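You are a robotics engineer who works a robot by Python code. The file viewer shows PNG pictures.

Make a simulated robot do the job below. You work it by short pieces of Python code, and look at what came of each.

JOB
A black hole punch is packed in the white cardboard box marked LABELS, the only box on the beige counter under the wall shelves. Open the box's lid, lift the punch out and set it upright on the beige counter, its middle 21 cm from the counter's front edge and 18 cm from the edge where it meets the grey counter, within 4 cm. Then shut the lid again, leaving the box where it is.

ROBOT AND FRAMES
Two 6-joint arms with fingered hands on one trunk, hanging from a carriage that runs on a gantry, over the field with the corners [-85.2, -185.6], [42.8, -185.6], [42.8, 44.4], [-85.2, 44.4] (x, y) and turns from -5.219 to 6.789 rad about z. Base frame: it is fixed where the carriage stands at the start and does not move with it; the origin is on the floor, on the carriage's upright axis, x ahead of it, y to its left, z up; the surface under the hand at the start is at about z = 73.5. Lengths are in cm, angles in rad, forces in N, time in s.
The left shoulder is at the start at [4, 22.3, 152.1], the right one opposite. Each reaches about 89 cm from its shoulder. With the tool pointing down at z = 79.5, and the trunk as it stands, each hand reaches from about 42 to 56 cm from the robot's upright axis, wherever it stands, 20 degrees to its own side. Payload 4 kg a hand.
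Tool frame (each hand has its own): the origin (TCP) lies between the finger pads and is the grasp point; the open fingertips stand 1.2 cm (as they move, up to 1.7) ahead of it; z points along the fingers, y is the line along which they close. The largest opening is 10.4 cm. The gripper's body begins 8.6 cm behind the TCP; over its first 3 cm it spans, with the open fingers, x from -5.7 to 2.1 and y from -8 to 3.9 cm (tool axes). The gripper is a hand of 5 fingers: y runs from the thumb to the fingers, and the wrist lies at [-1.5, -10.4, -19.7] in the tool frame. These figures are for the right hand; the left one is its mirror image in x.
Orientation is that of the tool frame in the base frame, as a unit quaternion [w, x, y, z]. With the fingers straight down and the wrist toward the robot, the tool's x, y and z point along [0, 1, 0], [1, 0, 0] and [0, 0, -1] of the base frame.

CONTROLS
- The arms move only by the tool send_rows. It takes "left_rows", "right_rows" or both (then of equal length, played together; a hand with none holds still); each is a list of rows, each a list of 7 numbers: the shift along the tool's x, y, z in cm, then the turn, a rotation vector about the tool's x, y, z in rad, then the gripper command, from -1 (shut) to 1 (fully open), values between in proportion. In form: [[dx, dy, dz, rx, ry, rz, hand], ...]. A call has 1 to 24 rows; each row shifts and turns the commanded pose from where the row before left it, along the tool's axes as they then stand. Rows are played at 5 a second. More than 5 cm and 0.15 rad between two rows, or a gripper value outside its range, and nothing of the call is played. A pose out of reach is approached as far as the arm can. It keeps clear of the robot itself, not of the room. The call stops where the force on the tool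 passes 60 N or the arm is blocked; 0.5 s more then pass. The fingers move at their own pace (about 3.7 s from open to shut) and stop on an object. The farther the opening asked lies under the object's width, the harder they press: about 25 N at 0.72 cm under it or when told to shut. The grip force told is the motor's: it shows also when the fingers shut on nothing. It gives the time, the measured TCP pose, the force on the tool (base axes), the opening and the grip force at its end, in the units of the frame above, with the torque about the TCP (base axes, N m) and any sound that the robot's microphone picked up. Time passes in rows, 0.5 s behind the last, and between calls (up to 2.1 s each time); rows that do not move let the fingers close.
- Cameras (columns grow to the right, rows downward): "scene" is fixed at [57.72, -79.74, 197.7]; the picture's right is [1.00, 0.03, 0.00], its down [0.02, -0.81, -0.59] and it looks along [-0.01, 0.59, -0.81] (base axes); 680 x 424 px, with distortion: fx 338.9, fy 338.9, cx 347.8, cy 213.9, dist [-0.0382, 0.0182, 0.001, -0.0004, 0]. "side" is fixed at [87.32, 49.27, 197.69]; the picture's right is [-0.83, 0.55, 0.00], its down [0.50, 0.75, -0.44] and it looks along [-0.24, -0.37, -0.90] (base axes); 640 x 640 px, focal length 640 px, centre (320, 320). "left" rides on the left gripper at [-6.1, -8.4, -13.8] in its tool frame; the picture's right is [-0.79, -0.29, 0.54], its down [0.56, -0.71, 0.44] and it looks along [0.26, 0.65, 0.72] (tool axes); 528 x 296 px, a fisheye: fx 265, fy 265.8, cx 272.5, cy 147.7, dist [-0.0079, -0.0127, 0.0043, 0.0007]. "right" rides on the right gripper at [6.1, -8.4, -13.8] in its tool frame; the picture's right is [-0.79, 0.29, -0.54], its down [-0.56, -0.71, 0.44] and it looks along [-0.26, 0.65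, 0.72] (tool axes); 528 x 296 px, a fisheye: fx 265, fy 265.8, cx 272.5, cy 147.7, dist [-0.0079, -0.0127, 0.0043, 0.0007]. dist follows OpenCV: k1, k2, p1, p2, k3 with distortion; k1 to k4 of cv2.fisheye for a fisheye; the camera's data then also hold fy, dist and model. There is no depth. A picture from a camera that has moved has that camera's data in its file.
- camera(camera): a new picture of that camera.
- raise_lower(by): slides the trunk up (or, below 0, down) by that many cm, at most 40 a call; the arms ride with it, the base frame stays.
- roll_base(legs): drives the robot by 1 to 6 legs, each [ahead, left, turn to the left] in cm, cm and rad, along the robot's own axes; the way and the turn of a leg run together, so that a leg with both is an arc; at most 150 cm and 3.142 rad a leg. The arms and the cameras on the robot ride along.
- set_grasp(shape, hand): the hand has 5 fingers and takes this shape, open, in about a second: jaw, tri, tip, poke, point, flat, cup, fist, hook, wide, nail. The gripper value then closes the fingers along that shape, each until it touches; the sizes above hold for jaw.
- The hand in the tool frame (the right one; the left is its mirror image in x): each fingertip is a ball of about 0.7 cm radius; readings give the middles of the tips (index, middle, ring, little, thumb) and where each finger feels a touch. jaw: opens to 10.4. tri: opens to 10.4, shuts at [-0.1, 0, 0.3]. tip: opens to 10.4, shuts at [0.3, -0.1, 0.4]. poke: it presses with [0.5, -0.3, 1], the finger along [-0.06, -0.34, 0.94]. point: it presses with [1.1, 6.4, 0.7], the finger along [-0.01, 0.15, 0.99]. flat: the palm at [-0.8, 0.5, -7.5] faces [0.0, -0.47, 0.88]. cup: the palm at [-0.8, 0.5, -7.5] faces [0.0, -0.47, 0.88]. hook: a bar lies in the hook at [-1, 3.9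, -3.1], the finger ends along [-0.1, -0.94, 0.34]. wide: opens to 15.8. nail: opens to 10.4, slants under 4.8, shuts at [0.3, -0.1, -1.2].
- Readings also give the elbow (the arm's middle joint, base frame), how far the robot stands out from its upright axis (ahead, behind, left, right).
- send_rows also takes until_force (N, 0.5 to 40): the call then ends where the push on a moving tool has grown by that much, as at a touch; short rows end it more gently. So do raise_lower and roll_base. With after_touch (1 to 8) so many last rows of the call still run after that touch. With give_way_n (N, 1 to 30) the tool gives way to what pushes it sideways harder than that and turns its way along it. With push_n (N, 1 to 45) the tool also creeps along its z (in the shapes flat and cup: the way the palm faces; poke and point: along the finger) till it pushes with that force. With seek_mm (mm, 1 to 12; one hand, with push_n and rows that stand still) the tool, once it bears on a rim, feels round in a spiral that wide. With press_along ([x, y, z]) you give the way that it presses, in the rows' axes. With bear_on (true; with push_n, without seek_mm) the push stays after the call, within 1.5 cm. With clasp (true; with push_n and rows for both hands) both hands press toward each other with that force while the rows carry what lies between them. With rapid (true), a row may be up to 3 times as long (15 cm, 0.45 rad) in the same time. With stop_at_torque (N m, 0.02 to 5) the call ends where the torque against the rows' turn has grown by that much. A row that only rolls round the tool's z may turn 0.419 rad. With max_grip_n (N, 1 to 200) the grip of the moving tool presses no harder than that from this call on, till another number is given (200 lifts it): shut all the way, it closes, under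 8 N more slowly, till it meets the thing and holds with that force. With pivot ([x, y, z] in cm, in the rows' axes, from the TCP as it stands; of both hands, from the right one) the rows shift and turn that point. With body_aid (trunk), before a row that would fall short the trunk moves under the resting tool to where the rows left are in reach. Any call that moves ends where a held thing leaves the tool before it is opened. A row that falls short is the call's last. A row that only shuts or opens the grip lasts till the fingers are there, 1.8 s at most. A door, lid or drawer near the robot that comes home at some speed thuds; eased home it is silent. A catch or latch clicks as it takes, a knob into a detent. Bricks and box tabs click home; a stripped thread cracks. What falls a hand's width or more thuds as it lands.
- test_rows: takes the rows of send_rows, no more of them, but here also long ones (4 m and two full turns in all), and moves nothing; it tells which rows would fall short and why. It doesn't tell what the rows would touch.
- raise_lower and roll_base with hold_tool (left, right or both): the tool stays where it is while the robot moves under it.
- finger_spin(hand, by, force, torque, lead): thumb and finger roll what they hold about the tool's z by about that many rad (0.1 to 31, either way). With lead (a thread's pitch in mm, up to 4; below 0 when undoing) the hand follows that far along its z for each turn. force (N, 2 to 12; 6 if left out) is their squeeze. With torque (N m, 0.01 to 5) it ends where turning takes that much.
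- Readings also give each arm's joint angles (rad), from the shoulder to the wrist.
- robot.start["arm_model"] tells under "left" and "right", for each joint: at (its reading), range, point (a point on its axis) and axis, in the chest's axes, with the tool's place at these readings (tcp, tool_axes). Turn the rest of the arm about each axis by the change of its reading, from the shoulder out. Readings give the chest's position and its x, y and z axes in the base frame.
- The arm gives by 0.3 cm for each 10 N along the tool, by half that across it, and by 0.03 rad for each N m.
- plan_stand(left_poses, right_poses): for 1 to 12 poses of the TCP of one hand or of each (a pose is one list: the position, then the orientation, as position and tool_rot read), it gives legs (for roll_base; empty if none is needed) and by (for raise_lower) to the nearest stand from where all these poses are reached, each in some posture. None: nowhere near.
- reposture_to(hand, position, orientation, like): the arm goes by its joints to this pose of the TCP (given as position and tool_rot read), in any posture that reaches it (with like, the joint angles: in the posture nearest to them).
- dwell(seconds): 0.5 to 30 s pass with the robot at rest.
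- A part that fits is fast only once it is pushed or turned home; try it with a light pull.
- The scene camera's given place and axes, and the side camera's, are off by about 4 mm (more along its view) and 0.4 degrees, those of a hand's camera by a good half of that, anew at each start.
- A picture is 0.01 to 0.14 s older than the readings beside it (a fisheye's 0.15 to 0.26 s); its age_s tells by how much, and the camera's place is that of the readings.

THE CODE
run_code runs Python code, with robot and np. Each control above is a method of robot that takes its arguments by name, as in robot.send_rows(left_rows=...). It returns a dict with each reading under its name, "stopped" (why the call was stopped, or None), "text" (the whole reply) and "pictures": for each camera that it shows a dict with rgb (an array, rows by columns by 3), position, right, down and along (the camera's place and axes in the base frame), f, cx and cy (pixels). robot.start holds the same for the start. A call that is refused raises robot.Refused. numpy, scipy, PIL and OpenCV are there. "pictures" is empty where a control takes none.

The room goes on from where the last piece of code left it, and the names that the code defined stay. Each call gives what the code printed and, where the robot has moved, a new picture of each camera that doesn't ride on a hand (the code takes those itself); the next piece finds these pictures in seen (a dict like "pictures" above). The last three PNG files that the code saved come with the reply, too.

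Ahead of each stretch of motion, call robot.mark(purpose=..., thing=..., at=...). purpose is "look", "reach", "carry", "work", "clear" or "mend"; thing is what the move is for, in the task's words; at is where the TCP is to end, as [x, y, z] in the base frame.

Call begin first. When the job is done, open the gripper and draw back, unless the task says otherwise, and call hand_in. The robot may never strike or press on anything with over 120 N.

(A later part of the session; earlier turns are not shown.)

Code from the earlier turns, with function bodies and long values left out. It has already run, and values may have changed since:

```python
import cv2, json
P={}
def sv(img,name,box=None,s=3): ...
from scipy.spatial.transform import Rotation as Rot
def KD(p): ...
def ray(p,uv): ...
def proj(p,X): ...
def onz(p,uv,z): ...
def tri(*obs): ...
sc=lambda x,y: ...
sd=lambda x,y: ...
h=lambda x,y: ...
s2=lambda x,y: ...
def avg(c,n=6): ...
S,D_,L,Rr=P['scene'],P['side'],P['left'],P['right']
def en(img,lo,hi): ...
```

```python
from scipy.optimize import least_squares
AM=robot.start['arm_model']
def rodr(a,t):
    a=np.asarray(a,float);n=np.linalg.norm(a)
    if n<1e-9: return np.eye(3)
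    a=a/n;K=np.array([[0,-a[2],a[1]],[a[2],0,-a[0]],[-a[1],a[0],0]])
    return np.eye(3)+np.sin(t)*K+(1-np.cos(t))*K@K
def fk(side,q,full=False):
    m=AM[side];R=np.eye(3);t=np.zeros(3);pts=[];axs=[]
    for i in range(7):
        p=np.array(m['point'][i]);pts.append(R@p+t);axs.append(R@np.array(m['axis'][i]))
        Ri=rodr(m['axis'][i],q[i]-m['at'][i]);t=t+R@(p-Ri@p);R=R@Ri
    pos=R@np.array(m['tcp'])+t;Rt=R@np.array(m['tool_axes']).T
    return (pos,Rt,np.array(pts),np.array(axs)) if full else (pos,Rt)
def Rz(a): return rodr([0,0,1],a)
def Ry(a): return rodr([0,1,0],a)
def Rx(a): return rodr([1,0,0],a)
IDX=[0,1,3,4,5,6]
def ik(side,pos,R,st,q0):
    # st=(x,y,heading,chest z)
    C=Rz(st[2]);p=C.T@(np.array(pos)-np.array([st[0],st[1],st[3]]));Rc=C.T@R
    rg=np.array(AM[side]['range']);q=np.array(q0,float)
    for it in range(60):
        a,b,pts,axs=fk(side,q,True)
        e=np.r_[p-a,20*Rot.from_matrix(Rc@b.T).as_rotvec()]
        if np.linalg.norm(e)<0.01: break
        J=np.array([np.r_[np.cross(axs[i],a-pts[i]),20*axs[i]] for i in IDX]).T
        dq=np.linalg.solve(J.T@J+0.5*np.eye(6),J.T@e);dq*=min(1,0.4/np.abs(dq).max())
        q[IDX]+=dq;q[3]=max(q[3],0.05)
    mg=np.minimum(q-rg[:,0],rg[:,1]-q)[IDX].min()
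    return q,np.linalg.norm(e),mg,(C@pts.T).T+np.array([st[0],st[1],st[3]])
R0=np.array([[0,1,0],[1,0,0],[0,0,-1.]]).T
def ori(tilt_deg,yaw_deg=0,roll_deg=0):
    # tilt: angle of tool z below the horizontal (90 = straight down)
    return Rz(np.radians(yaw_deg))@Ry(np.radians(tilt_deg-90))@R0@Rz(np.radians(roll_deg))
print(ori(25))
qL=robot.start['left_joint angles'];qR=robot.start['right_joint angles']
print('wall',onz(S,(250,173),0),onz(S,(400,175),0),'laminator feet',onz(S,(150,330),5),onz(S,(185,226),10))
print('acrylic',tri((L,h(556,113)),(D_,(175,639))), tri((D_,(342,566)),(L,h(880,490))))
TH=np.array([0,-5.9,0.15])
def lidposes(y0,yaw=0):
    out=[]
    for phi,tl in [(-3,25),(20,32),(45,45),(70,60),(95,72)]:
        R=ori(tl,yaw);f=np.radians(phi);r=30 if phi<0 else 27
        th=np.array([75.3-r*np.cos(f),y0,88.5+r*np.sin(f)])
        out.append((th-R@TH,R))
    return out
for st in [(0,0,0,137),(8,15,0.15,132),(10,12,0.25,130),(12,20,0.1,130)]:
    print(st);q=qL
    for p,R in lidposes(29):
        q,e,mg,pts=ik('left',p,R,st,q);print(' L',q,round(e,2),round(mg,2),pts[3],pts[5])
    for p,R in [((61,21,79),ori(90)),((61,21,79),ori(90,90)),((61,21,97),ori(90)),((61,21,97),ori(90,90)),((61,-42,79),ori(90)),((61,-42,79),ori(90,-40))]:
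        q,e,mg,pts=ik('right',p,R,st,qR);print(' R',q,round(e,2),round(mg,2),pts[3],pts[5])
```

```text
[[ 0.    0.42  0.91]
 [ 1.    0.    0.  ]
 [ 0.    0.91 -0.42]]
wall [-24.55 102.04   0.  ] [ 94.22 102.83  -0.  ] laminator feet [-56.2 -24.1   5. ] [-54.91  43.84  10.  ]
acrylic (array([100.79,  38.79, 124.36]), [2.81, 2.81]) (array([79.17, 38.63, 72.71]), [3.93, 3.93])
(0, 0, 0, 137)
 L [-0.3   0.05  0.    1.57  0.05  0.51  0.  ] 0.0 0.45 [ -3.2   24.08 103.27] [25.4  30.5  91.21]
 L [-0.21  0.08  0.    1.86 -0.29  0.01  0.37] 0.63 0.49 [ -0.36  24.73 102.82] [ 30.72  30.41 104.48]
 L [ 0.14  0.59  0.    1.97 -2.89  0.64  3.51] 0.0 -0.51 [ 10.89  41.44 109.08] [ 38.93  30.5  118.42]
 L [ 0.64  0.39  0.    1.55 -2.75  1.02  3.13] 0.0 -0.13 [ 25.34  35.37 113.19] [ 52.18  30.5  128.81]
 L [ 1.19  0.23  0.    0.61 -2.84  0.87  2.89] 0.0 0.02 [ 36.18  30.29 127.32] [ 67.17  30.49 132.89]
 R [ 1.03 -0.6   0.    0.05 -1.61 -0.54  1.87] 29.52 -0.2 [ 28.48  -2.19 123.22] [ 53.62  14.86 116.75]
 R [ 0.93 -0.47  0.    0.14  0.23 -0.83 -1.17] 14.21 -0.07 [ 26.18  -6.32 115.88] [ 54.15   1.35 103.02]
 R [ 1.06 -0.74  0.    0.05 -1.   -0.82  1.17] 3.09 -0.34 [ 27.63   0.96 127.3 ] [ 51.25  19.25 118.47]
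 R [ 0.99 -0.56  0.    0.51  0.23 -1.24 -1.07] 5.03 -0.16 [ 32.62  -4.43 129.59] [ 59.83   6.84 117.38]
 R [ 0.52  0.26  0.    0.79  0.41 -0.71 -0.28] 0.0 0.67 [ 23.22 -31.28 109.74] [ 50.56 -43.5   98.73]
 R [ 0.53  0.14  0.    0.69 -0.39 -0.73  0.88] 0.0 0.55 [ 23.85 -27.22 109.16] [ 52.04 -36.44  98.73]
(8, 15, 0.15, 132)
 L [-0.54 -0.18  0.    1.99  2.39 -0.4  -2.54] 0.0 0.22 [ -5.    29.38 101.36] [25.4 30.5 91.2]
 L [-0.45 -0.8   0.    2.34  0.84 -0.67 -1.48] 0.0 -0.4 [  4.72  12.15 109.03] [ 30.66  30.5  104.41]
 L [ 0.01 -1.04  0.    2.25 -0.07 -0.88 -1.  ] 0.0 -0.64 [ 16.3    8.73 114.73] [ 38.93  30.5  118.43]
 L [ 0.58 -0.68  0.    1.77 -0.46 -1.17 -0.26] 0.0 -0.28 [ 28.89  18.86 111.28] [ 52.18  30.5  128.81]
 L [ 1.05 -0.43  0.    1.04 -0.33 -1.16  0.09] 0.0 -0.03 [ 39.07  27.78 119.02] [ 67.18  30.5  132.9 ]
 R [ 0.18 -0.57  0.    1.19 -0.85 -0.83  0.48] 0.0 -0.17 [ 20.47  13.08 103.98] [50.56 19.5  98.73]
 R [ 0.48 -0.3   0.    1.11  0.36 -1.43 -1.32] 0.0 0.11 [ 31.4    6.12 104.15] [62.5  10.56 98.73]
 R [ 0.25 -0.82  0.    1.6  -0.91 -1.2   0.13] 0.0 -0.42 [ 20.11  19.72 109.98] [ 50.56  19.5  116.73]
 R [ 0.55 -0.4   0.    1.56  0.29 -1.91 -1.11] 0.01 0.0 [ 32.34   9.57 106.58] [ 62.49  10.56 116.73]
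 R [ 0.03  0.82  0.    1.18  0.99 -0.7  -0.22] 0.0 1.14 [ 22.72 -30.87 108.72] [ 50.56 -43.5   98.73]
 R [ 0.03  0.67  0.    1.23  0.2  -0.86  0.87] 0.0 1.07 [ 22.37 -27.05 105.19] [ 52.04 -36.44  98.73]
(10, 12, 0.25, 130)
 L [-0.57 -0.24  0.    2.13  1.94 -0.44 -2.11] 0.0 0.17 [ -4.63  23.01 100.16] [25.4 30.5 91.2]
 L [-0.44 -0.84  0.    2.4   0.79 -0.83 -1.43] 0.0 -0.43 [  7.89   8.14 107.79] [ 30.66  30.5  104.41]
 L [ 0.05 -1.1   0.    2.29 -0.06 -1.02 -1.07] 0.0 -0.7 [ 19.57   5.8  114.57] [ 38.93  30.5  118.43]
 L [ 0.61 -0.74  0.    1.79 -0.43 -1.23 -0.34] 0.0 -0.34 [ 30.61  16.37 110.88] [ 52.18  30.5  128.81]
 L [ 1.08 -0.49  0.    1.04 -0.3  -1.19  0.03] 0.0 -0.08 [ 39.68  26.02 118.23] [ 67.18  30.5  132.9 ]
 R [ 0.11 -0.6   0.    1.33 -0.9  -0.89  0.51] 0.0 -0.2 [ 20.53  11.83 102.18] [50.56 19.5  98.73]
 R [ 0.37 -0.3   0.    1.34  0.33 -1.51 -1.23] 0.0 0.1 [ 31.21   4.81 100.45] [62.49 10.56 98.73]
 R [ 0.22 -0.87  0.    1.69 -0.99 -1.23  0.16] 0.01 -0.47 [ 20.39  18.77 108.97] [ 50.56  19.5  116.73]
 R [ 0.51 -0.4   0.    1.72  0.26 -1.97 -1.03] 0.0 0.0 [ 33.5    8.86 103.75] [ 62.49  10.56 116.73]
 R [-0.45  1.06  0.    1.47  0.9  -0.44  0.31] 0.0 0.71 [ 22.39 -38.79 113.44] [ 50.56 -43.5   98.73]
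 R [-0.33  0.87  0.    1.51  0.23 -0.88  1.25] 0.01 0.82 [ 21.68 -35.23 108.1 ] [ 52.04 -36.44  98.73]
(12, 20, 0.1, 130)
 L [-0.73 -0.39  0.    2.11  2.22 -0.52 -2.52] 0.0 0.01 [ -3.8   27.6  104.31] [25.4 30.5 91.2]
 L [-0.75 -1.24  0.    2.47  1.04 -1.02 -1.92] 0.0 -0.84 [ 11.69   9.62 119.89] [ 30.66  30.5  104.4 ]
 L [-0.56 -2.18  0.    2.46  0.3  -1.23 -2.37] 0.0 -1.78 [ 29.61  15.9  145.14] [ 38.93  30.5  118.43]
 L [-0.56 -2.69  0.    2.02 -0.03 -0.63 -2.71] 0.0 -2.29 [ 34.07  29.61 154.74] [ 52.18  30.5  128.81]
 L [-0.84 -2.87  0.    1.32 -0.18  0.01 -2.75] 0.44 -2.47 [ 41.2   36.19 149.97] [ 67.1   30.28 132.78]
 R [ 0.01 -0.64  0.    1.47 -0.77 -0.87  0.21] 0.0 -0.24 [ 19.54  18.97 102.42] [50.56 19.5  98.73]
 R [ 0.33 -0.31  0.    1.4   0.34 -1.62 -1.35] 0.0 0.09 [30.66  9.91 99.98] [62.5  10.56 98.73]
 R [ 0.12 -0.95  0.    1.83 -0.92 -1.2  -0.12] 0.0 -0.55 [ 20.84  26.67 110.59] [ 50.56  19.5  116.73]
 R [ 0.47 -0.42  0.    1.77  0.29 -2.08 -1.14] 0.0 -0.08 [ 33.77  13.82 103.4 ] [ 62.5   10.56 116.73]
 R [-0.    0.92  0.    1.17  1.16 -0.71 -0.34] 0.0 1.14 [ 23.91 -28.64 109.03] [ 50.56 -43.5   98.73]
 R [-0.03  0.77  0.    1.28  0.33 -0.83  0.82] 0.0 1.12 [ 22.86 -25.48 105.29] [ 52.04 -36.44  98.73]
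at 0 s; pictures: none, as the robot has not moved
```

```python
from scipy.interpolate import CubicSpline, PchipInterpolator
from scipy.spatial.transform import Slerp
last=dict(robot.start)
def q2R(q): return Rot.from_quat([q[1],q[2],q[3],q[0]]).as_matrix()
def R2q(R): q=Rot.from_matrix(R).as_quat(); return [q[3],q[0],q[1],q[2]]
def pose(s): return np.array(last[s+'_position'],float),q2R(last[s+'_tool_rot'])
def stand():
    c=last['chest position'];a=np.array(last['chest axes']);return (c[0],c[1],float(np.arctan2(a[0][1],a[0][0])),c[2])
def upd(r,show=True):
    last.update({k:v for k,v in r.items() if k!='pictures'})
    if show: print(r['text'])
    return r
def path(wps,vs=3.5,va=0.11,ease=True,n=None):
    # wps: list of (pos,R); smooth curve through them, returns poses per row
    ps=np.array([w[0] for w in wps],float);Rs=Rot.from_matrix([w[1] for w in wps])
    d=[max(np.linalg.norm(ps[i+1]-ps[i])/vs,(Rs[i].inv()*Rs[i+1]).magnitude()/va,1e-3) for i in range(len(ps)-1)]
    s=np.r_[0,np.cumsum(d)]
    if n is None: n=int(np.ceil(s[-1]))+(2 if ease else 0)
    w=np.ones(n)
    if ease and n>=4: w[0]=w[-1]=0.35;w[1]=w[-2]=0.75
    u=np.minimum(np.cumsum(w)/w.sum()*s[-1],s[-1])
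    f=PchipInterpolator(s,ps);sl=Slerp(s,Rs)
    return [(f(t),sl(t).as_matrix()) for t in u]
def torows(start,poses,g):
    p,R=start;rows=[]
    gs=np.broadcast_to(g,(len(poses),))
    for (p2,R2),gg in zip(poses,gs):
        rows.append([*map(float,R.T@(p2-p)),*map(float,Rot.from_matrix(R.T@R2).as_rotvec()),float(gg)]);p,R=p2,R2
    return rows
def chk(s,poses,st=None,q=None,show=True):
    st=st or stand();q=np.array(last[s+'_joint angles'] if q is None else q,float);m=9;E=0;J=0
    for p,R in poses:
        q2,e,mg,pts=ik(s,p,R,st,q);J=max(J,np.abs(q2-q).max());q=q2;m=min(m,mg);E=max(E,e)
        if show: print(p,q,round(e,2),round(mg,2),'elb',pts[3],'wr',pts[5])
    return q,m,E,J
print(fk('left',[0,0,0,1.5,0,0.3,0]))
p0,Rl=pose('left');p0=p0-[0,0,14]
ps=path([(p0,Rl),(np.array([45,26.7,104]),ori(58)),(np.array([42.5,26.7,91]),ori(20))])
print(len(ps),chk('left',ps,(0,0,0,138.2)))
```

```text
(array([ 59.89,  27.06, -38.04]), array([[-0.  ,  0.4 ,  0.91],
       [ 1.  , -0.  ,  0.  ],
       [ 0.  ,  0.91, -0.4 ]]))
[ 55.1   31.64 118.77] [ 0.61  0.2   0.    2.02  0.21 -1.95  0.09] 0.0 0.05 elb [ 25.93  28.98 112.36] wr [ 44.03  33.12 138.17]
[ 53.24  30.64 116.61] [ 0.48  0.18  0.    2.14  0.18 -1.87  0.1 ] 0.0 0.14 elb [ 22.36  28.4  109.59] wr [ 40.83  32.12 135.17]
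[ 50.91  29.37 113.8 ] [ 0.3   0.14  0.    2.26  0.12 -1.72  0.09] 0.01 0.25 elb [ 17.06  26.99 106.57] wr [ 36.8   30.85 131.11]
[ 48.83  28.27 111.09] [ 0.12  0.08  0.    2.34  0.05 -1.53  0.06] 0.01 0.17 elb [ 11.27  25.05 104.55] wr [ 33.15  29.75 126.99]
[ 47.08  27.4  108.49] [-0.05  0.02  0.    2.38  0.01 -1.3   0.02] 0.01 0.14 elb [  5.42  23.11 103.7 ] wr [ 29.97  28.89 122.84]
[ 45.74  26.85 105.99] [-0.2  -0.01  0.    2.37 -0.   -1.04 -0.01] 0.0 0.15 elb [  0.15  21.8  103.88] wr [ 27.36  28.35 118.68]
[ 44.89  26.7  103.62] [-0.32 -0.02  0.    2.32 -0.   -0.78 -0.02] 0.0 0.2 elb [ -3.95  21.51 104.6 ] wr [ 25.38  28.2  114.48]
[ 44.26  26.7  101.33] [-0.41 -0.02  0.    2.23  0.01 -0.5  -0.03] 0.0 0.28 elb [ -6.91  21.61 105.44] wr [ 23.72  28.2  110.07]
[43.7  26.7  99.12] [-0.46 -0.02  0.    2.13  0.02 -0.23 -0.04] 0.0 0.38 elb [ -8.66  21.71 106.07] wr [ 22.34  28.2  105.64]
[43.22 26.7  96.99] [-0.48 -0.01  0.    1.97 -0.11  0.05  0.09] 0.0 0.39 elb [ -9.24  21.85 106.3 ] wr [ 21.29  28.2  101.21]
[42.85 26.7  94.96] [-0.47 -0.01  0.    1.83 -0.02  0.29  0.01] 0.0 0.39 elb [ -8.97  21.88 106.19] wr [20.6  28.2  96.84]
[42.6  26.7  93.02] [-0.44 -0.01  0.    1.67 -0.01  0.52  0.  ] 0.0 0.39 elb [ -7.81  21.94 105.74] wr [20.28 28.2  92.54]
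[42.51 26.7  91.63] [-0.39 -0.01  0.    1.52 -0.01  0.7  -0.  ] 0.0 0.39 elb [ -6.38  21.98 105.26] wr [20.3  28.2  89.38]
[42.5 26.7 91. ] [-0.37 -0.01  0.    1.45 -0.01  0.78 -0.  ] 0.0 0.39 elb [ -5.54  22.   105.01] wr [20.39 28.2  87.93]
14 (array([-0.37, -0.01,  0.  ,  1.45, -0.01,  0.78, -0.  ]), np.float64(0.05477239921174992), np.float64(0.008587052709372298), np.float64(0.28413032173191427))
at 0 s; pictures: none, as the robot has not moved
```

```python
Y0=27.05
robot.mark(purpose='reach',thing="the box's lid",at=[43,Y0,91])
upd(robot.raise_lower(by=-14,hold_tool='right'),False);print(last['stopped'],last['chest position'],last['right_position'])
st=pose('left')
ps=path([st,(np.array([45.3,Y0,104]),ori(58)),(np.array([43,Y0,91]),ori(20))])
rows=torows(st,ps,np.linspace(0.9,0.05,len(ps)))
t=robot.test_rows(left_rows=rows);print(t['text'])
upd(robot.send_rows(left_rows=rows))
L=avg('left',4);sv(L['rgb'],'a.png',None,2.8)
```

```text
None [-0.06, 0.05, 150.97] [59.83, -17.43, 98.12]
every row is in reach
left fingertips at the last pose, as now bent (base frame): [[45.3, 25.9, 96.3], [45.4, 28.0, 96.4], [45.0, 30.1, 96.5], [43.2, 32.5, 96.7], [41.2, 27.0, 85.3]]
time: 4.8
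left_position: [43.0, 26.98, 91.11]
left_tool_rot: [0.406, 0.579, 0.58, 0.404]
left_force: [-1.0, 0.7, -0.1]
left_torque: [0.01, -0.01, -0.03]
left_finger_gap: 5.44
left_grip_force: 0.1
left_shape: jaw
left_fingertips: [[-0.84, 3.34, 0.43], [0.95, 3.4, 0.41], [2.86, 3.42, -0.01], [5.03, 3.53, -1.21], [0.02, -3.54, 0.27]]
left_joint angles: [0.082, -0.002, 0.0, 0.38, 0.002, 1.405, 0.0]
left_elbow: [9.77, 22.19, 116.87]
right_position: [59.84, -17.45, 98.11]
right_tool_rot: [0.0, 0.707, 0.707, 0.0]
right_force: [0.3, -0.5, -0.8]
right_torque: [0.01, -0.02, -0.02]
right_finger_gap: 10.39
right_grip_force: 0.0
right_shape: jaw
right_fingertips: [[1.18, 5.8, 0.3], [-1.01, 5.83, 0.43], [-3.14, 5.88, 0.01], [-5.45, 5.54, -1.8], [0.0, -5.88, 0.15]]
right_joint angles: [0.34, -0.204, 0.0, 1.232, -0.243, -0.935, 0.084]
right_elbow: [17.68, -14.87, 120.41]
left joints allow a turn about the tool's z of: [3.142, -2.618]
trunk travel left (down, up): [-68.2, 11.8]
robot x, y, heading: [0.35, 0.18, 0.002]
stands out: [67.4, 9.4, 33.2, 28.9]
chest position: [-0.05, 0.05, 150.93]
chest axes: [[1.0, 0.0, 0.0001], [0.0, 1.0, 0.0], [-0.0001, 0.0, 1.0]]
at 5 s; pictures: scene, side, a.png
```

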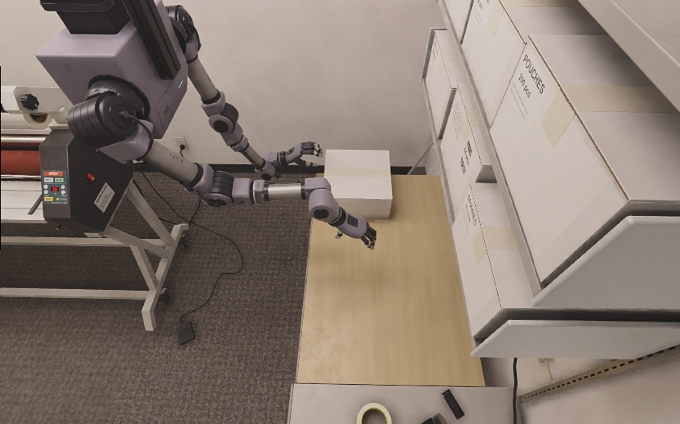

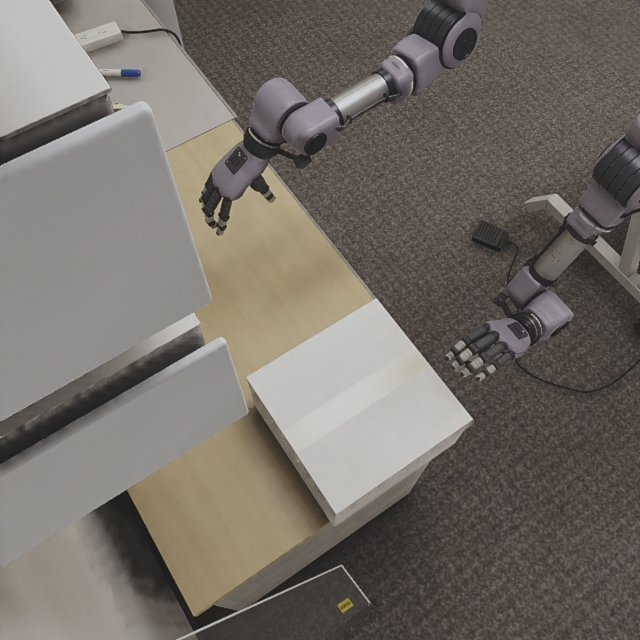

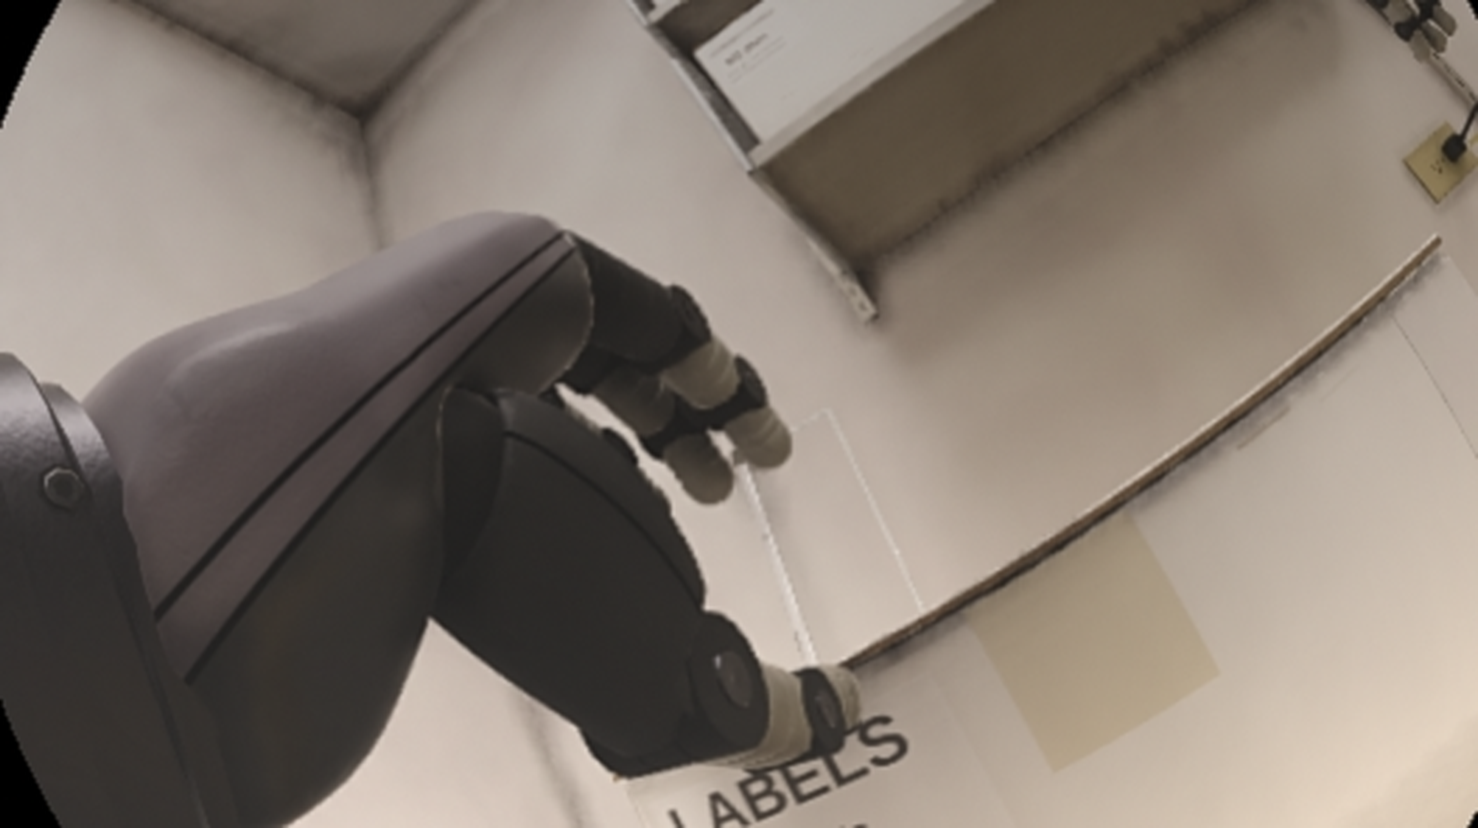

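```python
def rect(p,o,u,v,nu,nv):
    g=np.array(o)[None,None]+np.arange(nu)[None,:,None]*np.array(u)+np.arange(nv)[:,None,None]*np.array(v)
    uv=proj(p,g.reshape(-1,3)).reshape(nv,nu,2).astype(np.float32)
    return cv2.remap(p['rgb'].astype(np.float32),uv[...,0],uv[...,1],cv2.INTER_CUBIC).clip(0,255)
im=rect(L,[46.1,38,93],[0,-0.025,0],[0,0,-0.025],1360,440).astype(np.uint8).copy()
for z in range(83,93):
    y=int((93-z)*40);cv2.line(im,(0,y),(30,y),(255,0,0),1);cv2.line(im,(800,y),(830,y),(255,0,0),1);cv2.line(im,(1330,y),(1360,y),(255,0,0),1);cv2.putText(im,str(z),(835,y+4),0,0.4,(255,0,0))
sv(im,'a.png',None,1)
sv(en(L['rgb'],60,220),'b.png',(470,70,528,125),18)
sv(en(L['rgb'],30,220),'c.png',(200,170,400,296),7)
```

```text
at 5 s; pictures: a.png, b.png, c.png
```

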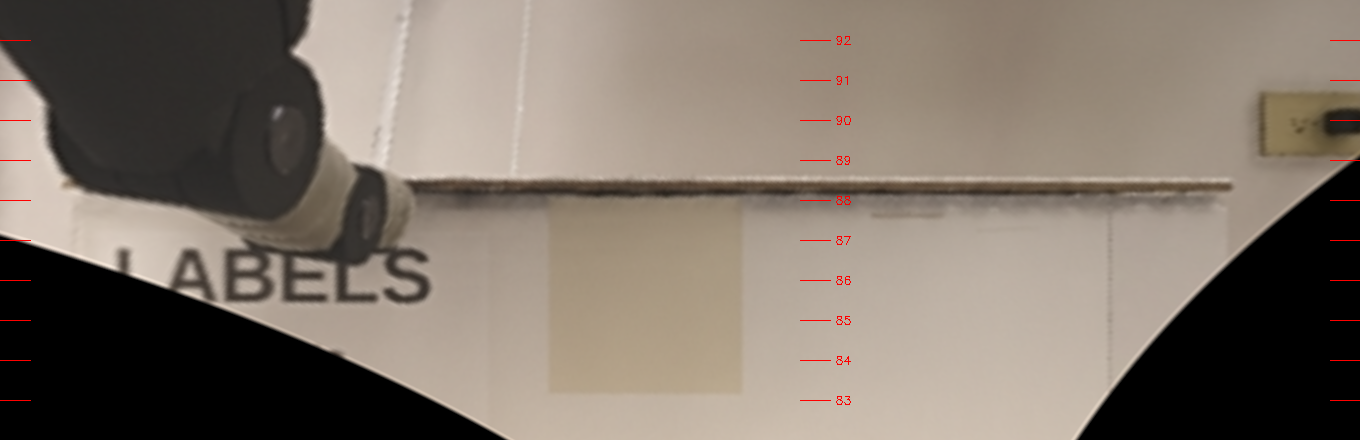

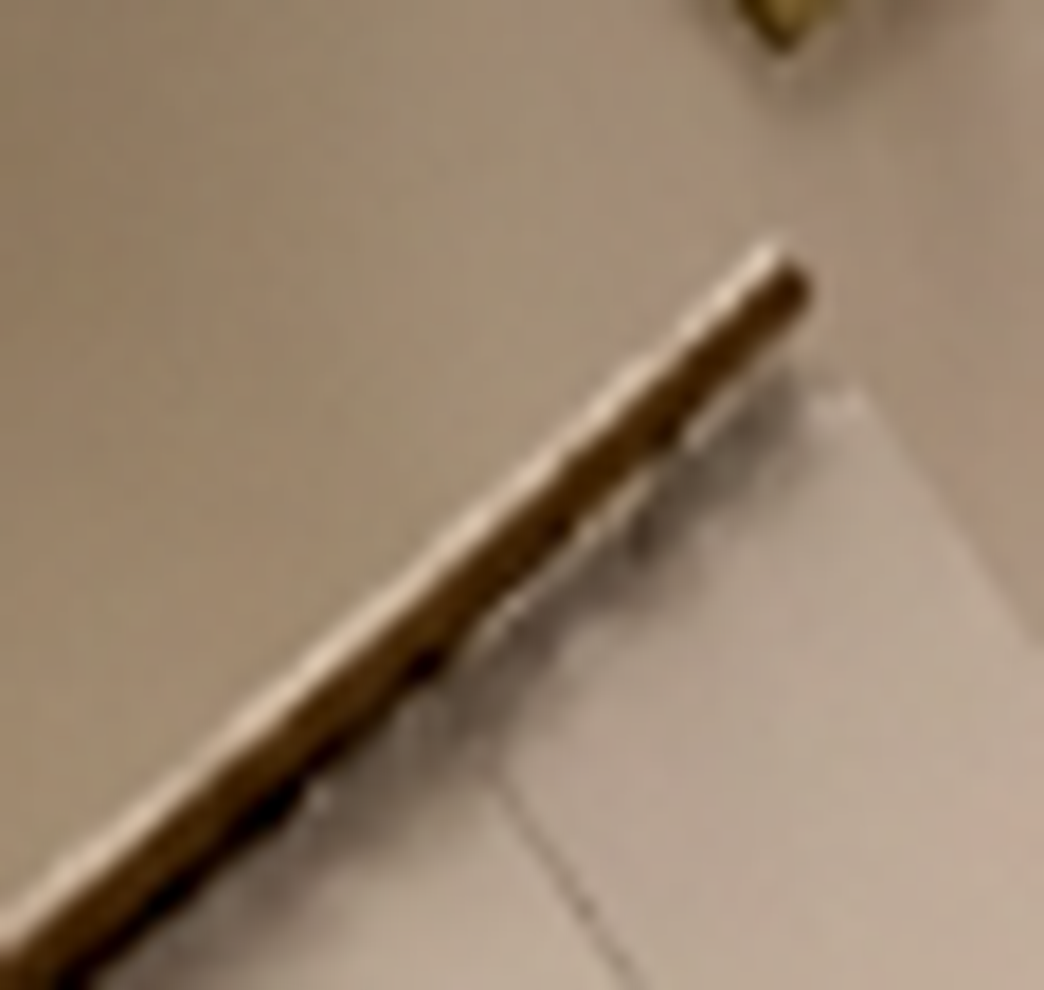

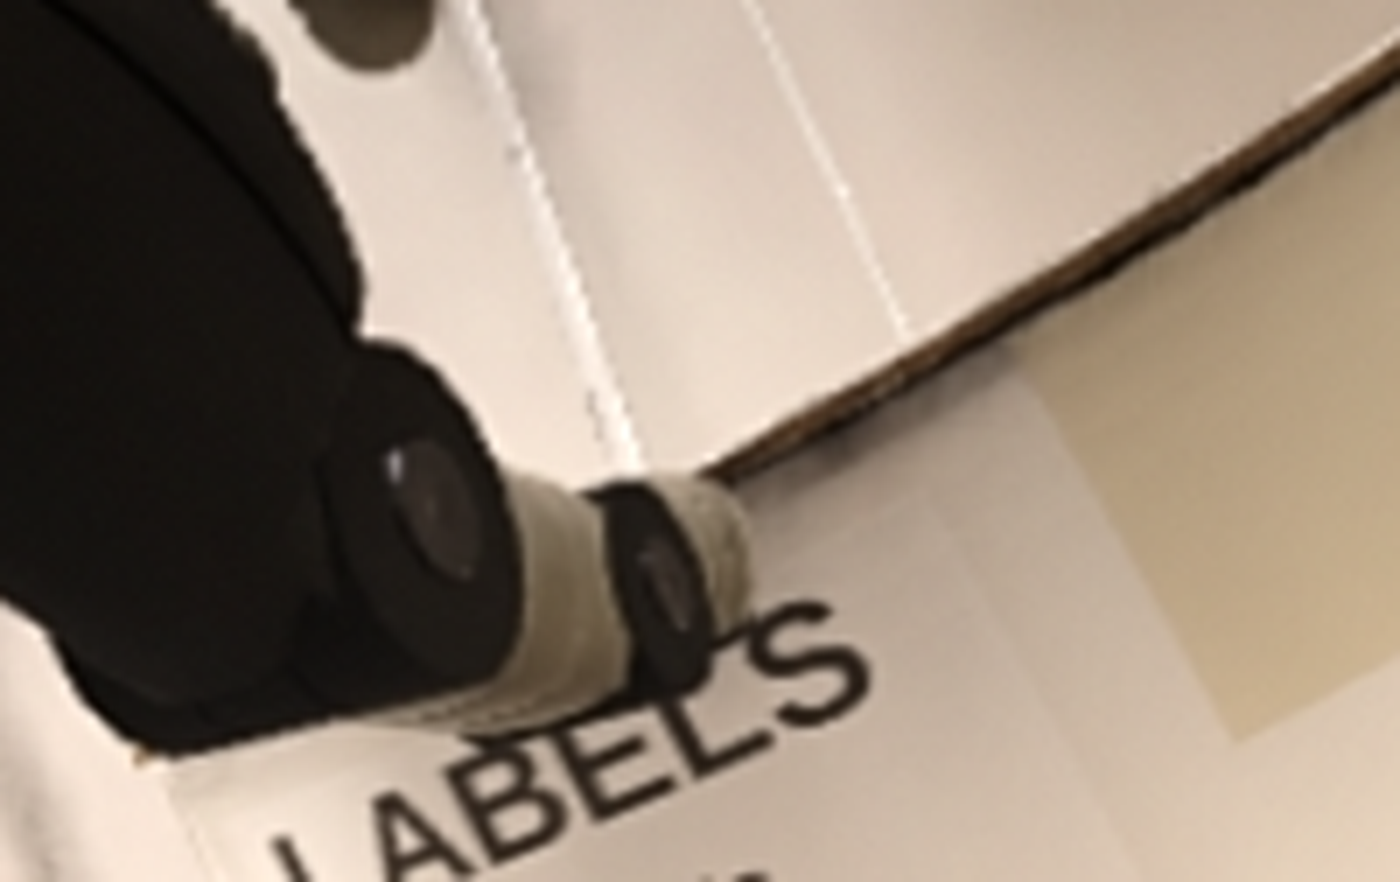

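```python
def tips(s):
    p,R=pose(s);return p+np.array(last[s+'_fingertips'])@R.T
def brief(r,s):
    upd(r,False)
    print('\n'.join(l for l in r['text'].split('\n') if not l.startswith({'left':'right_','right':'left_'}[s]) and not l.startswith(('chest axes','stands out'))))
    print('tips',tips(s).round(2).tolist())
st=pose('left');R=ori(20)
dx=np.cumsum([0.5]*5+[0.3,0.2]+[0.08]*14)
ps=[(st[0]+[d,0,0],R) for d in dx]
robot.mark(purpose='reach',thing="the box's lid",at=[46.7,27.0,91.1])
brief(robot.send_rows(left_rows=torows(st,ps,0.05),until_force=1.5),'left')
L=avg('left',3);sv(en(L['rgb'],30,220),'a.png',(200,170,400,296),7)
```

```text
time: 6.0
left_position: [44.47, 26.97, 91.1]
left_tool_rot: [0.406, 0.579, 0.58, 0.404]
left_force: [0.0, 0.5, 0.1]
left_torque: [-0.01, 0.0, -0.01]
left_finger_gap: 5.44
left_grip_force: 0.0
left_shape: jaw
left_fingertips: [[-0.84, 3.34, 0.43], [0.95, 3.4, 0.41], [2.86, 3.42, -0.01], [5.03, 3.53, -1.21], [0.02, -3.54, 0.27]]
left_joint angles: [0.201, -0.002, 0.0, 0.18, 0.002, 1.487, 0.0]
left_elbow: [13.58, 22.33, 117.95]
left hand out of reach, approached as far as the arm can: row 4 (row 4: the arm is stretched; short by 0.6 cm and 0.0 rad)
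left joints allow a turn about the tool's z of: [3.142, -0.349]
trunk travel left (down, up): [-68.2, 11.8]
robot x, y, heading: [0.35, 0.18, 0.002]
chest position: [-0.08, 0.05, 150.96]
tips [[46.02, 26.14, 94.09], [46.02, 27.93, 94.15], [45.64, 29.84, 94.31], [44.55, 32.01, 94.82], [43.51, 26.98, 87.68]]
at 6 s; pictures: scene, side, a.png
```

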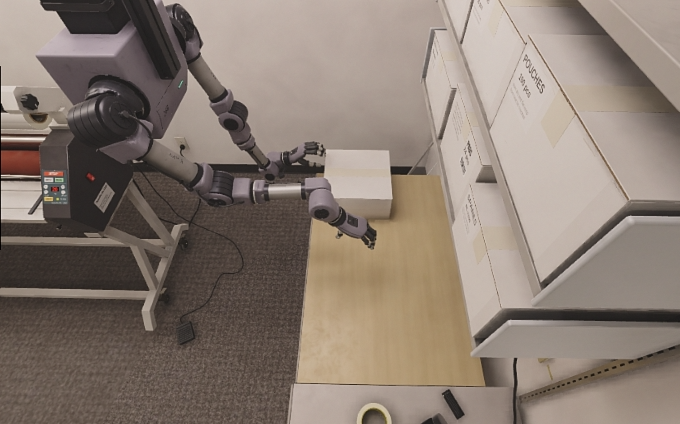

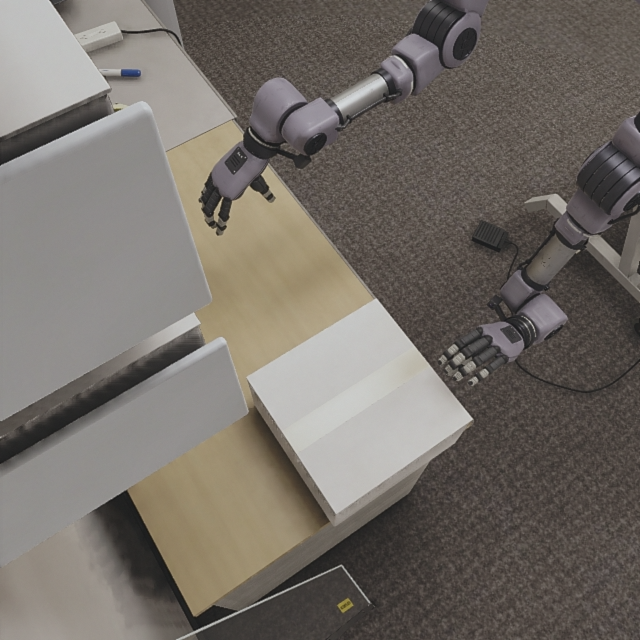

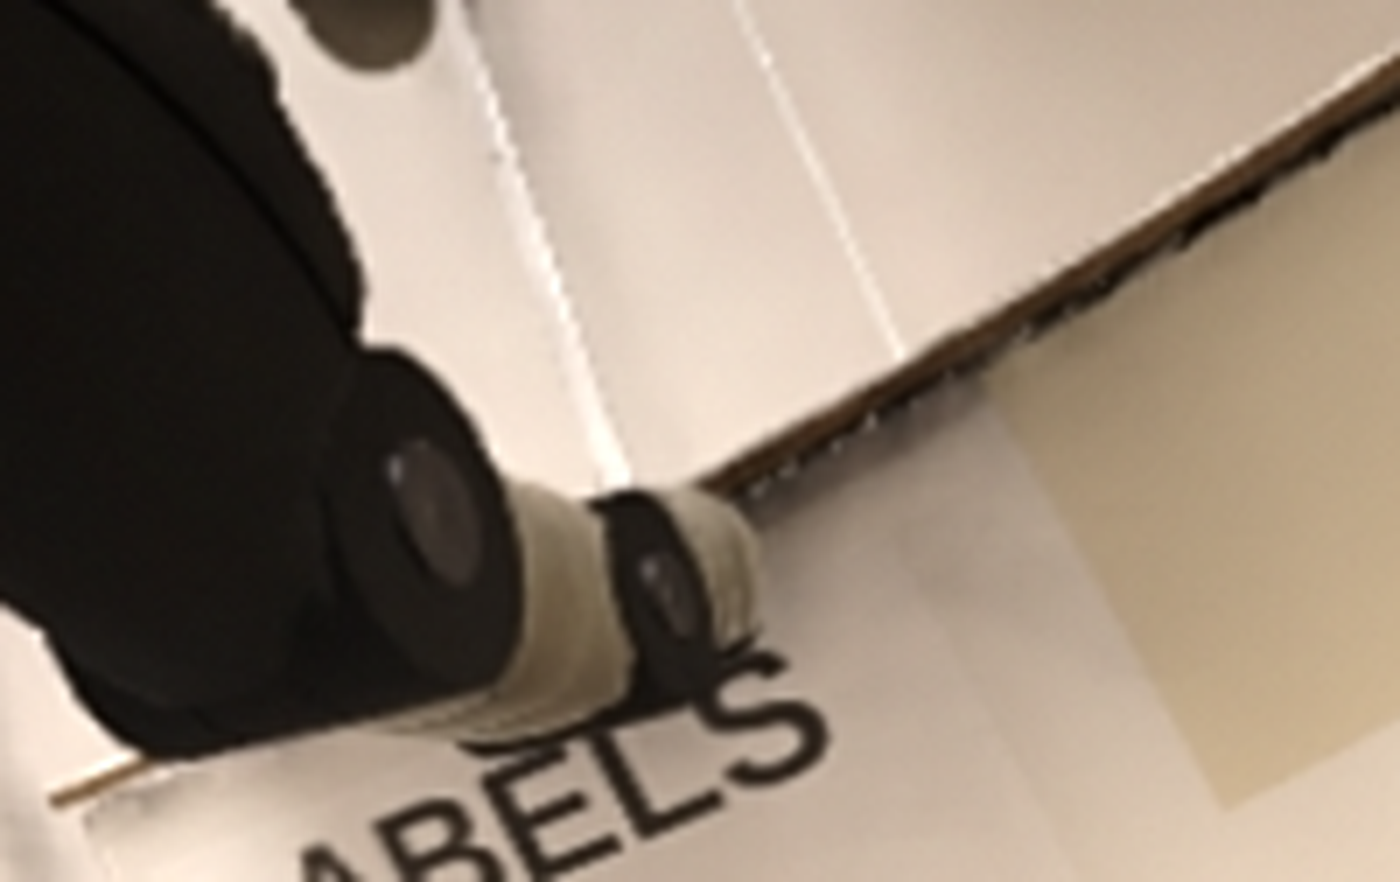

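```python
robot.mark(purpose='reach',thing="the box's lid",at=[46.7,27.0,91.1])
r=robot.raise_lower(by=-12,hold_tool='left');brief(r,'left');print(r['stopped'],last['right_position'],last['right_joint angles'])
```

```text
time: 7.1
left_position: [44.5, 26.96, 91.11]
left_tool_rot: [0.407, 0.577, 0.579, 0.408]
left_force: [1.6, 0.3, -0.1]
left_torque: [-0.03, 0.0, -0.02]
left_finger_gap: 5.44
left_grip_force: 0.0
left_shape: jaw
left_fingertips: [[-0.84, 3.34, 0.43], [0.95, 3.4, 0.41], [2.86, 3.42, -0.01], [5.03, 3.53, -1.21], [0.02, -3.54, 0.27]]
left_joint angles: [0.269, -0.002, 0.0, 0.035, 0.002, 1.571, 0.0]
left_elbow: [16.22, 22.13, 118.26]
left hand out of reach, approached as far as the arm can: row 1
trunk travel left (down, up): [-68.0, 12.0]
robot x, y, heading: [0.35, 0.18, 0.002]
chest position: [-0.04, -0.03, 150.56]
tips [[46.03, 26.13, 94.11], [46.03, 27.92, 94.17], [45.63, 29.83, 94.33], [44.53, 31.99, 94.84], [43.56, 26.98, 87.69]]
None [59.75, -17.38, 97.8] [0.34, -0.204, 0.0, 1.236, -0.243, -0.939, 0.082]
at 7 s; pictures: scene, side
```

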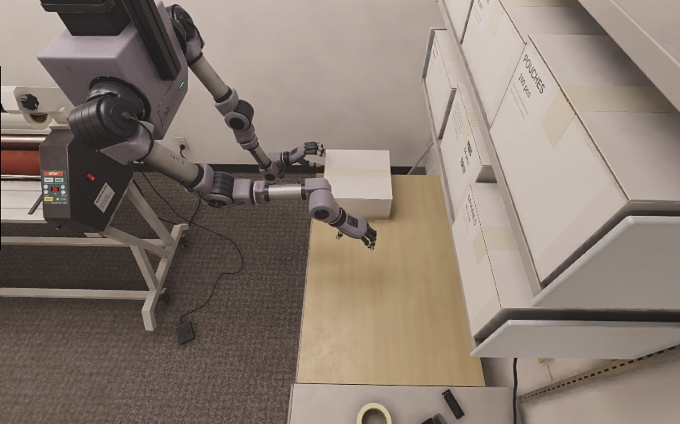

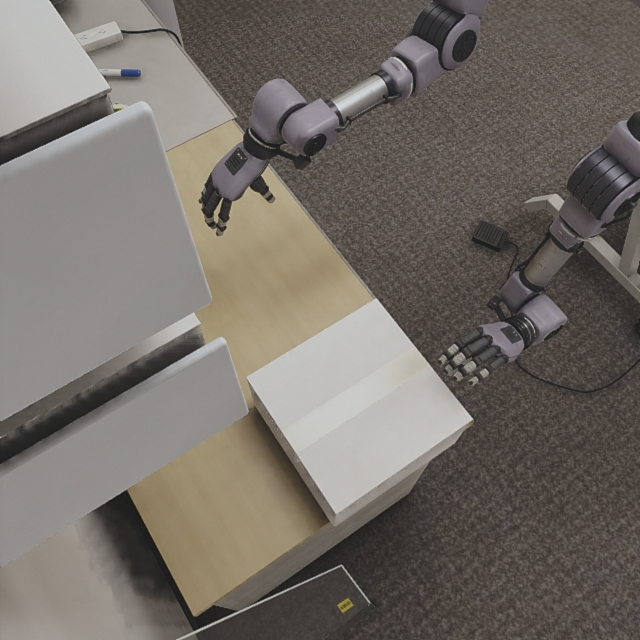

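```python
print(robot.test_rows(right_rows=[[0,0,-2,0,0,0,1]]*7)['text'])
TH=np.array([0.02,-3.54,0.27])
def thp(x,z,tl,y=Y0): R=ori(tl);return (np.array([x,y,z])-R@TH,R)
st=pose('left')
ps=path([st,thp(44.8,87.7,30)],n=5)
print(robot.test_rows(left_rows=torows(st,ps,0.05))['text'])
print(chk('left',[thp(44.8,87.7,30),thp(46,87.7,30),thp(46,87.7,27)],q=[0,0,0,0.8,0,1,0]))
for e in [0.035,0.1,0.18,0.25,0.4,0.6]:
    pts=fk('left',[0,0,0,e,0,0,0],True)[2];print(e,np.linalg.norm((pts[5]-pts[1])[[0,2]]))
```

```text
right hand would fall short: row 1, 2, 3, 4, 5, 6, 7 (row 1: the arm would meet the robot's body; short by 1.5 cm and 0.0 rad; the last pose is in reach with the trunk moved by -15.0 cm; with body_aid the robot looks for a place from which the rows are in reach)
right fingertips at the last pose, as now bent (base frame): [[65.6, -16.3, 111.5], [65.7, -18.4, 111.4], [65.7, -20.5, 111.8], [65.3, -22.9, 113.6], [53.9, -17.4, 111.6]]
left hand would fall short: row 2, 3 (row 2: joint 3 at its end (1 is at the shoulder); short by 0.4 cm and 0.052 rad; another posture of the arm reaches the last pose; with body_aid the robot looks for a place from which the rows are in reach)
left fingertips at the last pose, as now bent (base frame): [[48.4, 26.1, 93.6], [48.4, 28.0, 93.6], [48.2, 29.9, 93.9], [47.1, 32.0, 94.5], [44.9, 27.1, 87.7]]
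[46.34 27.03 90.9 ] [-0.07 -0.    0.    0.83 -0.    0.92  0.  ] 0.0 0.4 elb [  4.72  22.27 116.03] wr [24.02 28.53 91.72]
[47.54 27.03 90.9 ] [-0.03 -0.    0.    0.79 -0.    0.93  0.  ] 0.0 0.4 elb [  5.99  22.27 116.08] wr [25.22 28.53 91.72]
[47.37 27.03 90.98] [ 0.01 -0.    0.    0.69 -0.    1.04  0.  ] 0.0 0.4 elb [  7.44  22.27 116.2 ] wr [25.04 28.53 90.63]
(array([ 0.01, -0.  ,  0.  ,  0.69, -0.  ,  1.04,  0.  ]), np.float64(0.4013625808512256), np.float64(0.0027533928770284767), np.float64(0.11775633247259476))
0.035 65.39476821471897
0.1 65.51996346932492
0.18 65.57931821686206
0.25 65.54543663995291
0.4 65.2034430298864
0.6 64.1794879288701
at 7 s; pictures: scene, side
```

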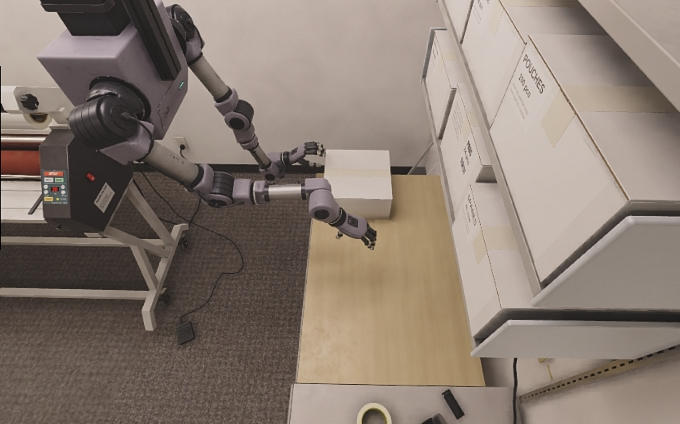

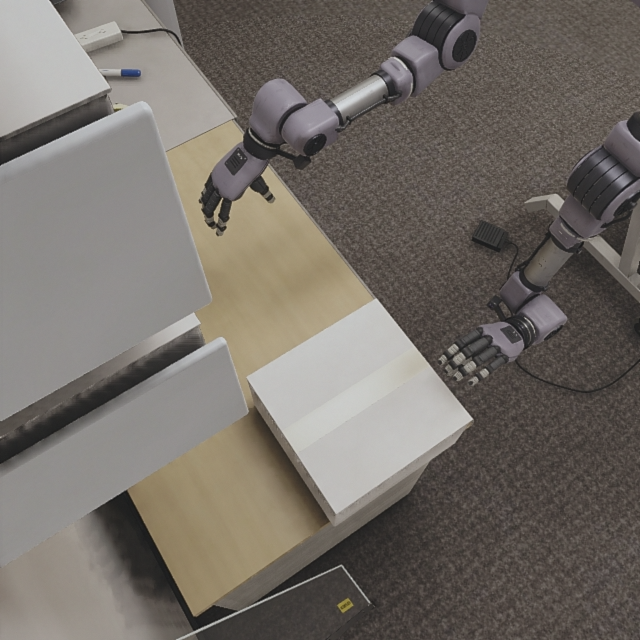

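```python
tp=thp(44.2,87.7,28)
q,e,mg,pts=ik('left',*tp,stand(),[0,0,0,0.8,0,1,0])
q0=np.array(last['left_joint angles']);xs=[]
for u in np.linspace(0,1,6):
    a,b=fk('left',q0+(q-q0)*u);xs.append(a+b@TH+last['chest position'])
print(np.array(xs))
assert np.array(xs)[:,0].max()<44.9
robot.mark(purpose='mend',thing="the box's lid",at=list(map(float,tp[0])))
r=robot.reposture_to(hand='left',position=list(map(float,tp[0])),orientation=list(map(float,R2q(tp[1]))),like=list(map(float,q)));brief(r,'left')
```

```text
[[43.53 26.95 87.61]
 [43.93 26.97 86.92]
 [44.21 26.99 86.59]
 [44.35 27.01 86.61]
 [44.35 27.03 86.99]
 [44.2  27.05 87.7 ]]
time: 8.8
left_position: [45.57, 27.04, 90.95]
left_tool_rot: [0.365, 0.606, 0.606, 0.363]
left_force: [0.2, 0.8, -0.5]
left_torque: [-0.03, -0.02, 0.01]
left_finger_gap: 5.44
left_grip_force: 0.1
left_shape: jaw
left_fingertips: [[-0.84, 3.34, 0.43], [0.95, 3.4, 0.41], [2.86, 3.42, -0.01], [5.03, 3.53, -1.21], [0.02, -3.54, 0.27]]
left_joint angles: [-0.052, 0.0, 0.0, 0.771, -0.003, 1.009, 0.003]
left_elbow: [5.16, 22.44, 116.05]
trunk travel left (down, up): [-68.0, 12.0]
robot x, y, heading: [0.35, 0.18, 0.002]
chest position: [-0.04, -0.03, 150.6]
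tips [[47.52, 26.2, 93.7], [47.53, 27.99, 93.76], [47.17, 29.9, 93.97], [46.17, 32.08, 94.62], [44.15, 27.05, 87.7]]
at 9 s; pictures: scene, side
```

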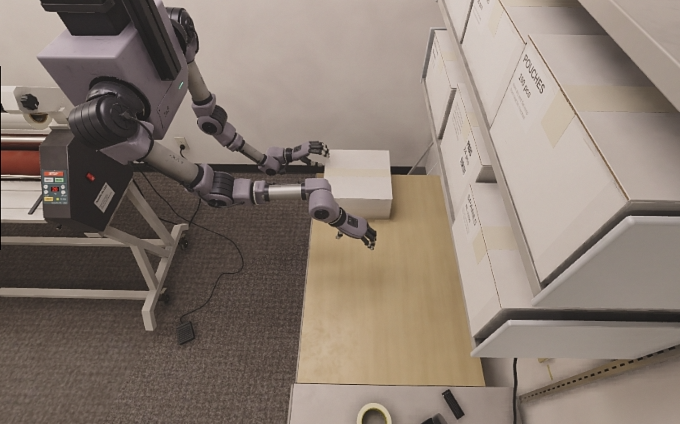

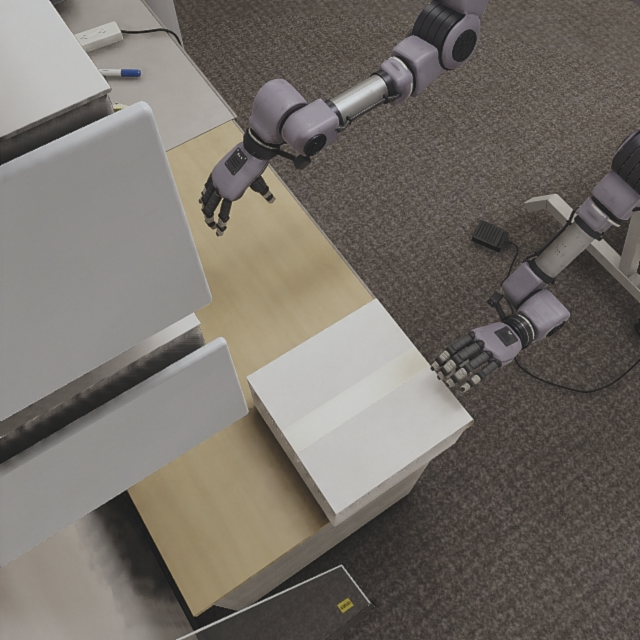

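```python
st=pose('left');R=ori(28)
dx=np.cumsum([0.3,0.3,0.25,0.15]+[0.08]*13)
ps=[(st[0]+[d,0,0],R) for d in dx]
rows=torows(st,ps,0.05)
t=robot.test_rows(left_rows=rows)['text'];print(t);assert 'every row' in t
robot.mark(purpose='reach',thing="the box's lid",at=[47.1,27.0,91.0])
r=robot.send_rows(left_rows=rows,until_force=1.8);brief(r,'left');print(r['stopped'])
L=avg('left',3);sv(en(L['rgb'],30,220),'a.png',(200,170,400,296),7)
```

```text
every row is in reach
left fingertips at the last pose, as now bent (base frame): [[49.6, 26.1, 93.8], [49.6, 28.0, 93.8], [49.3, 29.9, 94.1], [48.2, 32.0, 94.7], [46.3, 27.0, 87.8]]
time: 11.9
left_position: [47.09, 27.1, 90.9]
left_tool_rot: [0.364, 0.606, 0.606, 0.364]
left_force: [-1.7, -0.4, -0.4]
left_torque: [0.0, 0.01, 0.0]
left_finger_gap: 5.48
left_grip_force: 0.1
left_shape: jaw
left_fingertips: [[-0.84, 3.34, 0.43], [0.95, 3.4, 0.41], [2.86, 3.42, -0.01], [5.03, 3.53, -1.21], [0.02, -3.59, 0.32]]
left_touch: [-, -, -, -, [-0.05, -3.13, 0.84]]
left_joint angles: [-0.007, 0.0, 0.0, 0.723, -0.002, 1.012, 0.003]
left_elbow: [6.73, 22.32, 116.01]
left joints allow a turn about the tool's z of: [2.967, -2.618]
trunk travel left (down, up): [-68.0, 12.0]
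robot x, y, heading: [0.35, 0.18, 0.002]
chest position: [-0.06, -0.03, 150.6]
stopped in row 13 (left hand): the force on the tool changed by as much as was asked; the commanded pose now lies on the row's line, as far along as the tool got
tips [[49.04, 26.26, 93.65], [49.05, 28.05, 93.71], [48.69, 29.96, 93.92], [47.68, 32.13, 94.58], [45.69, 27.12, 87.58]]
stopped in row 13 (left hand): the force on the tool changed by as much as was asked; the commanded pose now lies on the row's line, as far along as the tool got
at 12 s; pictures: scene, side, a.png
```

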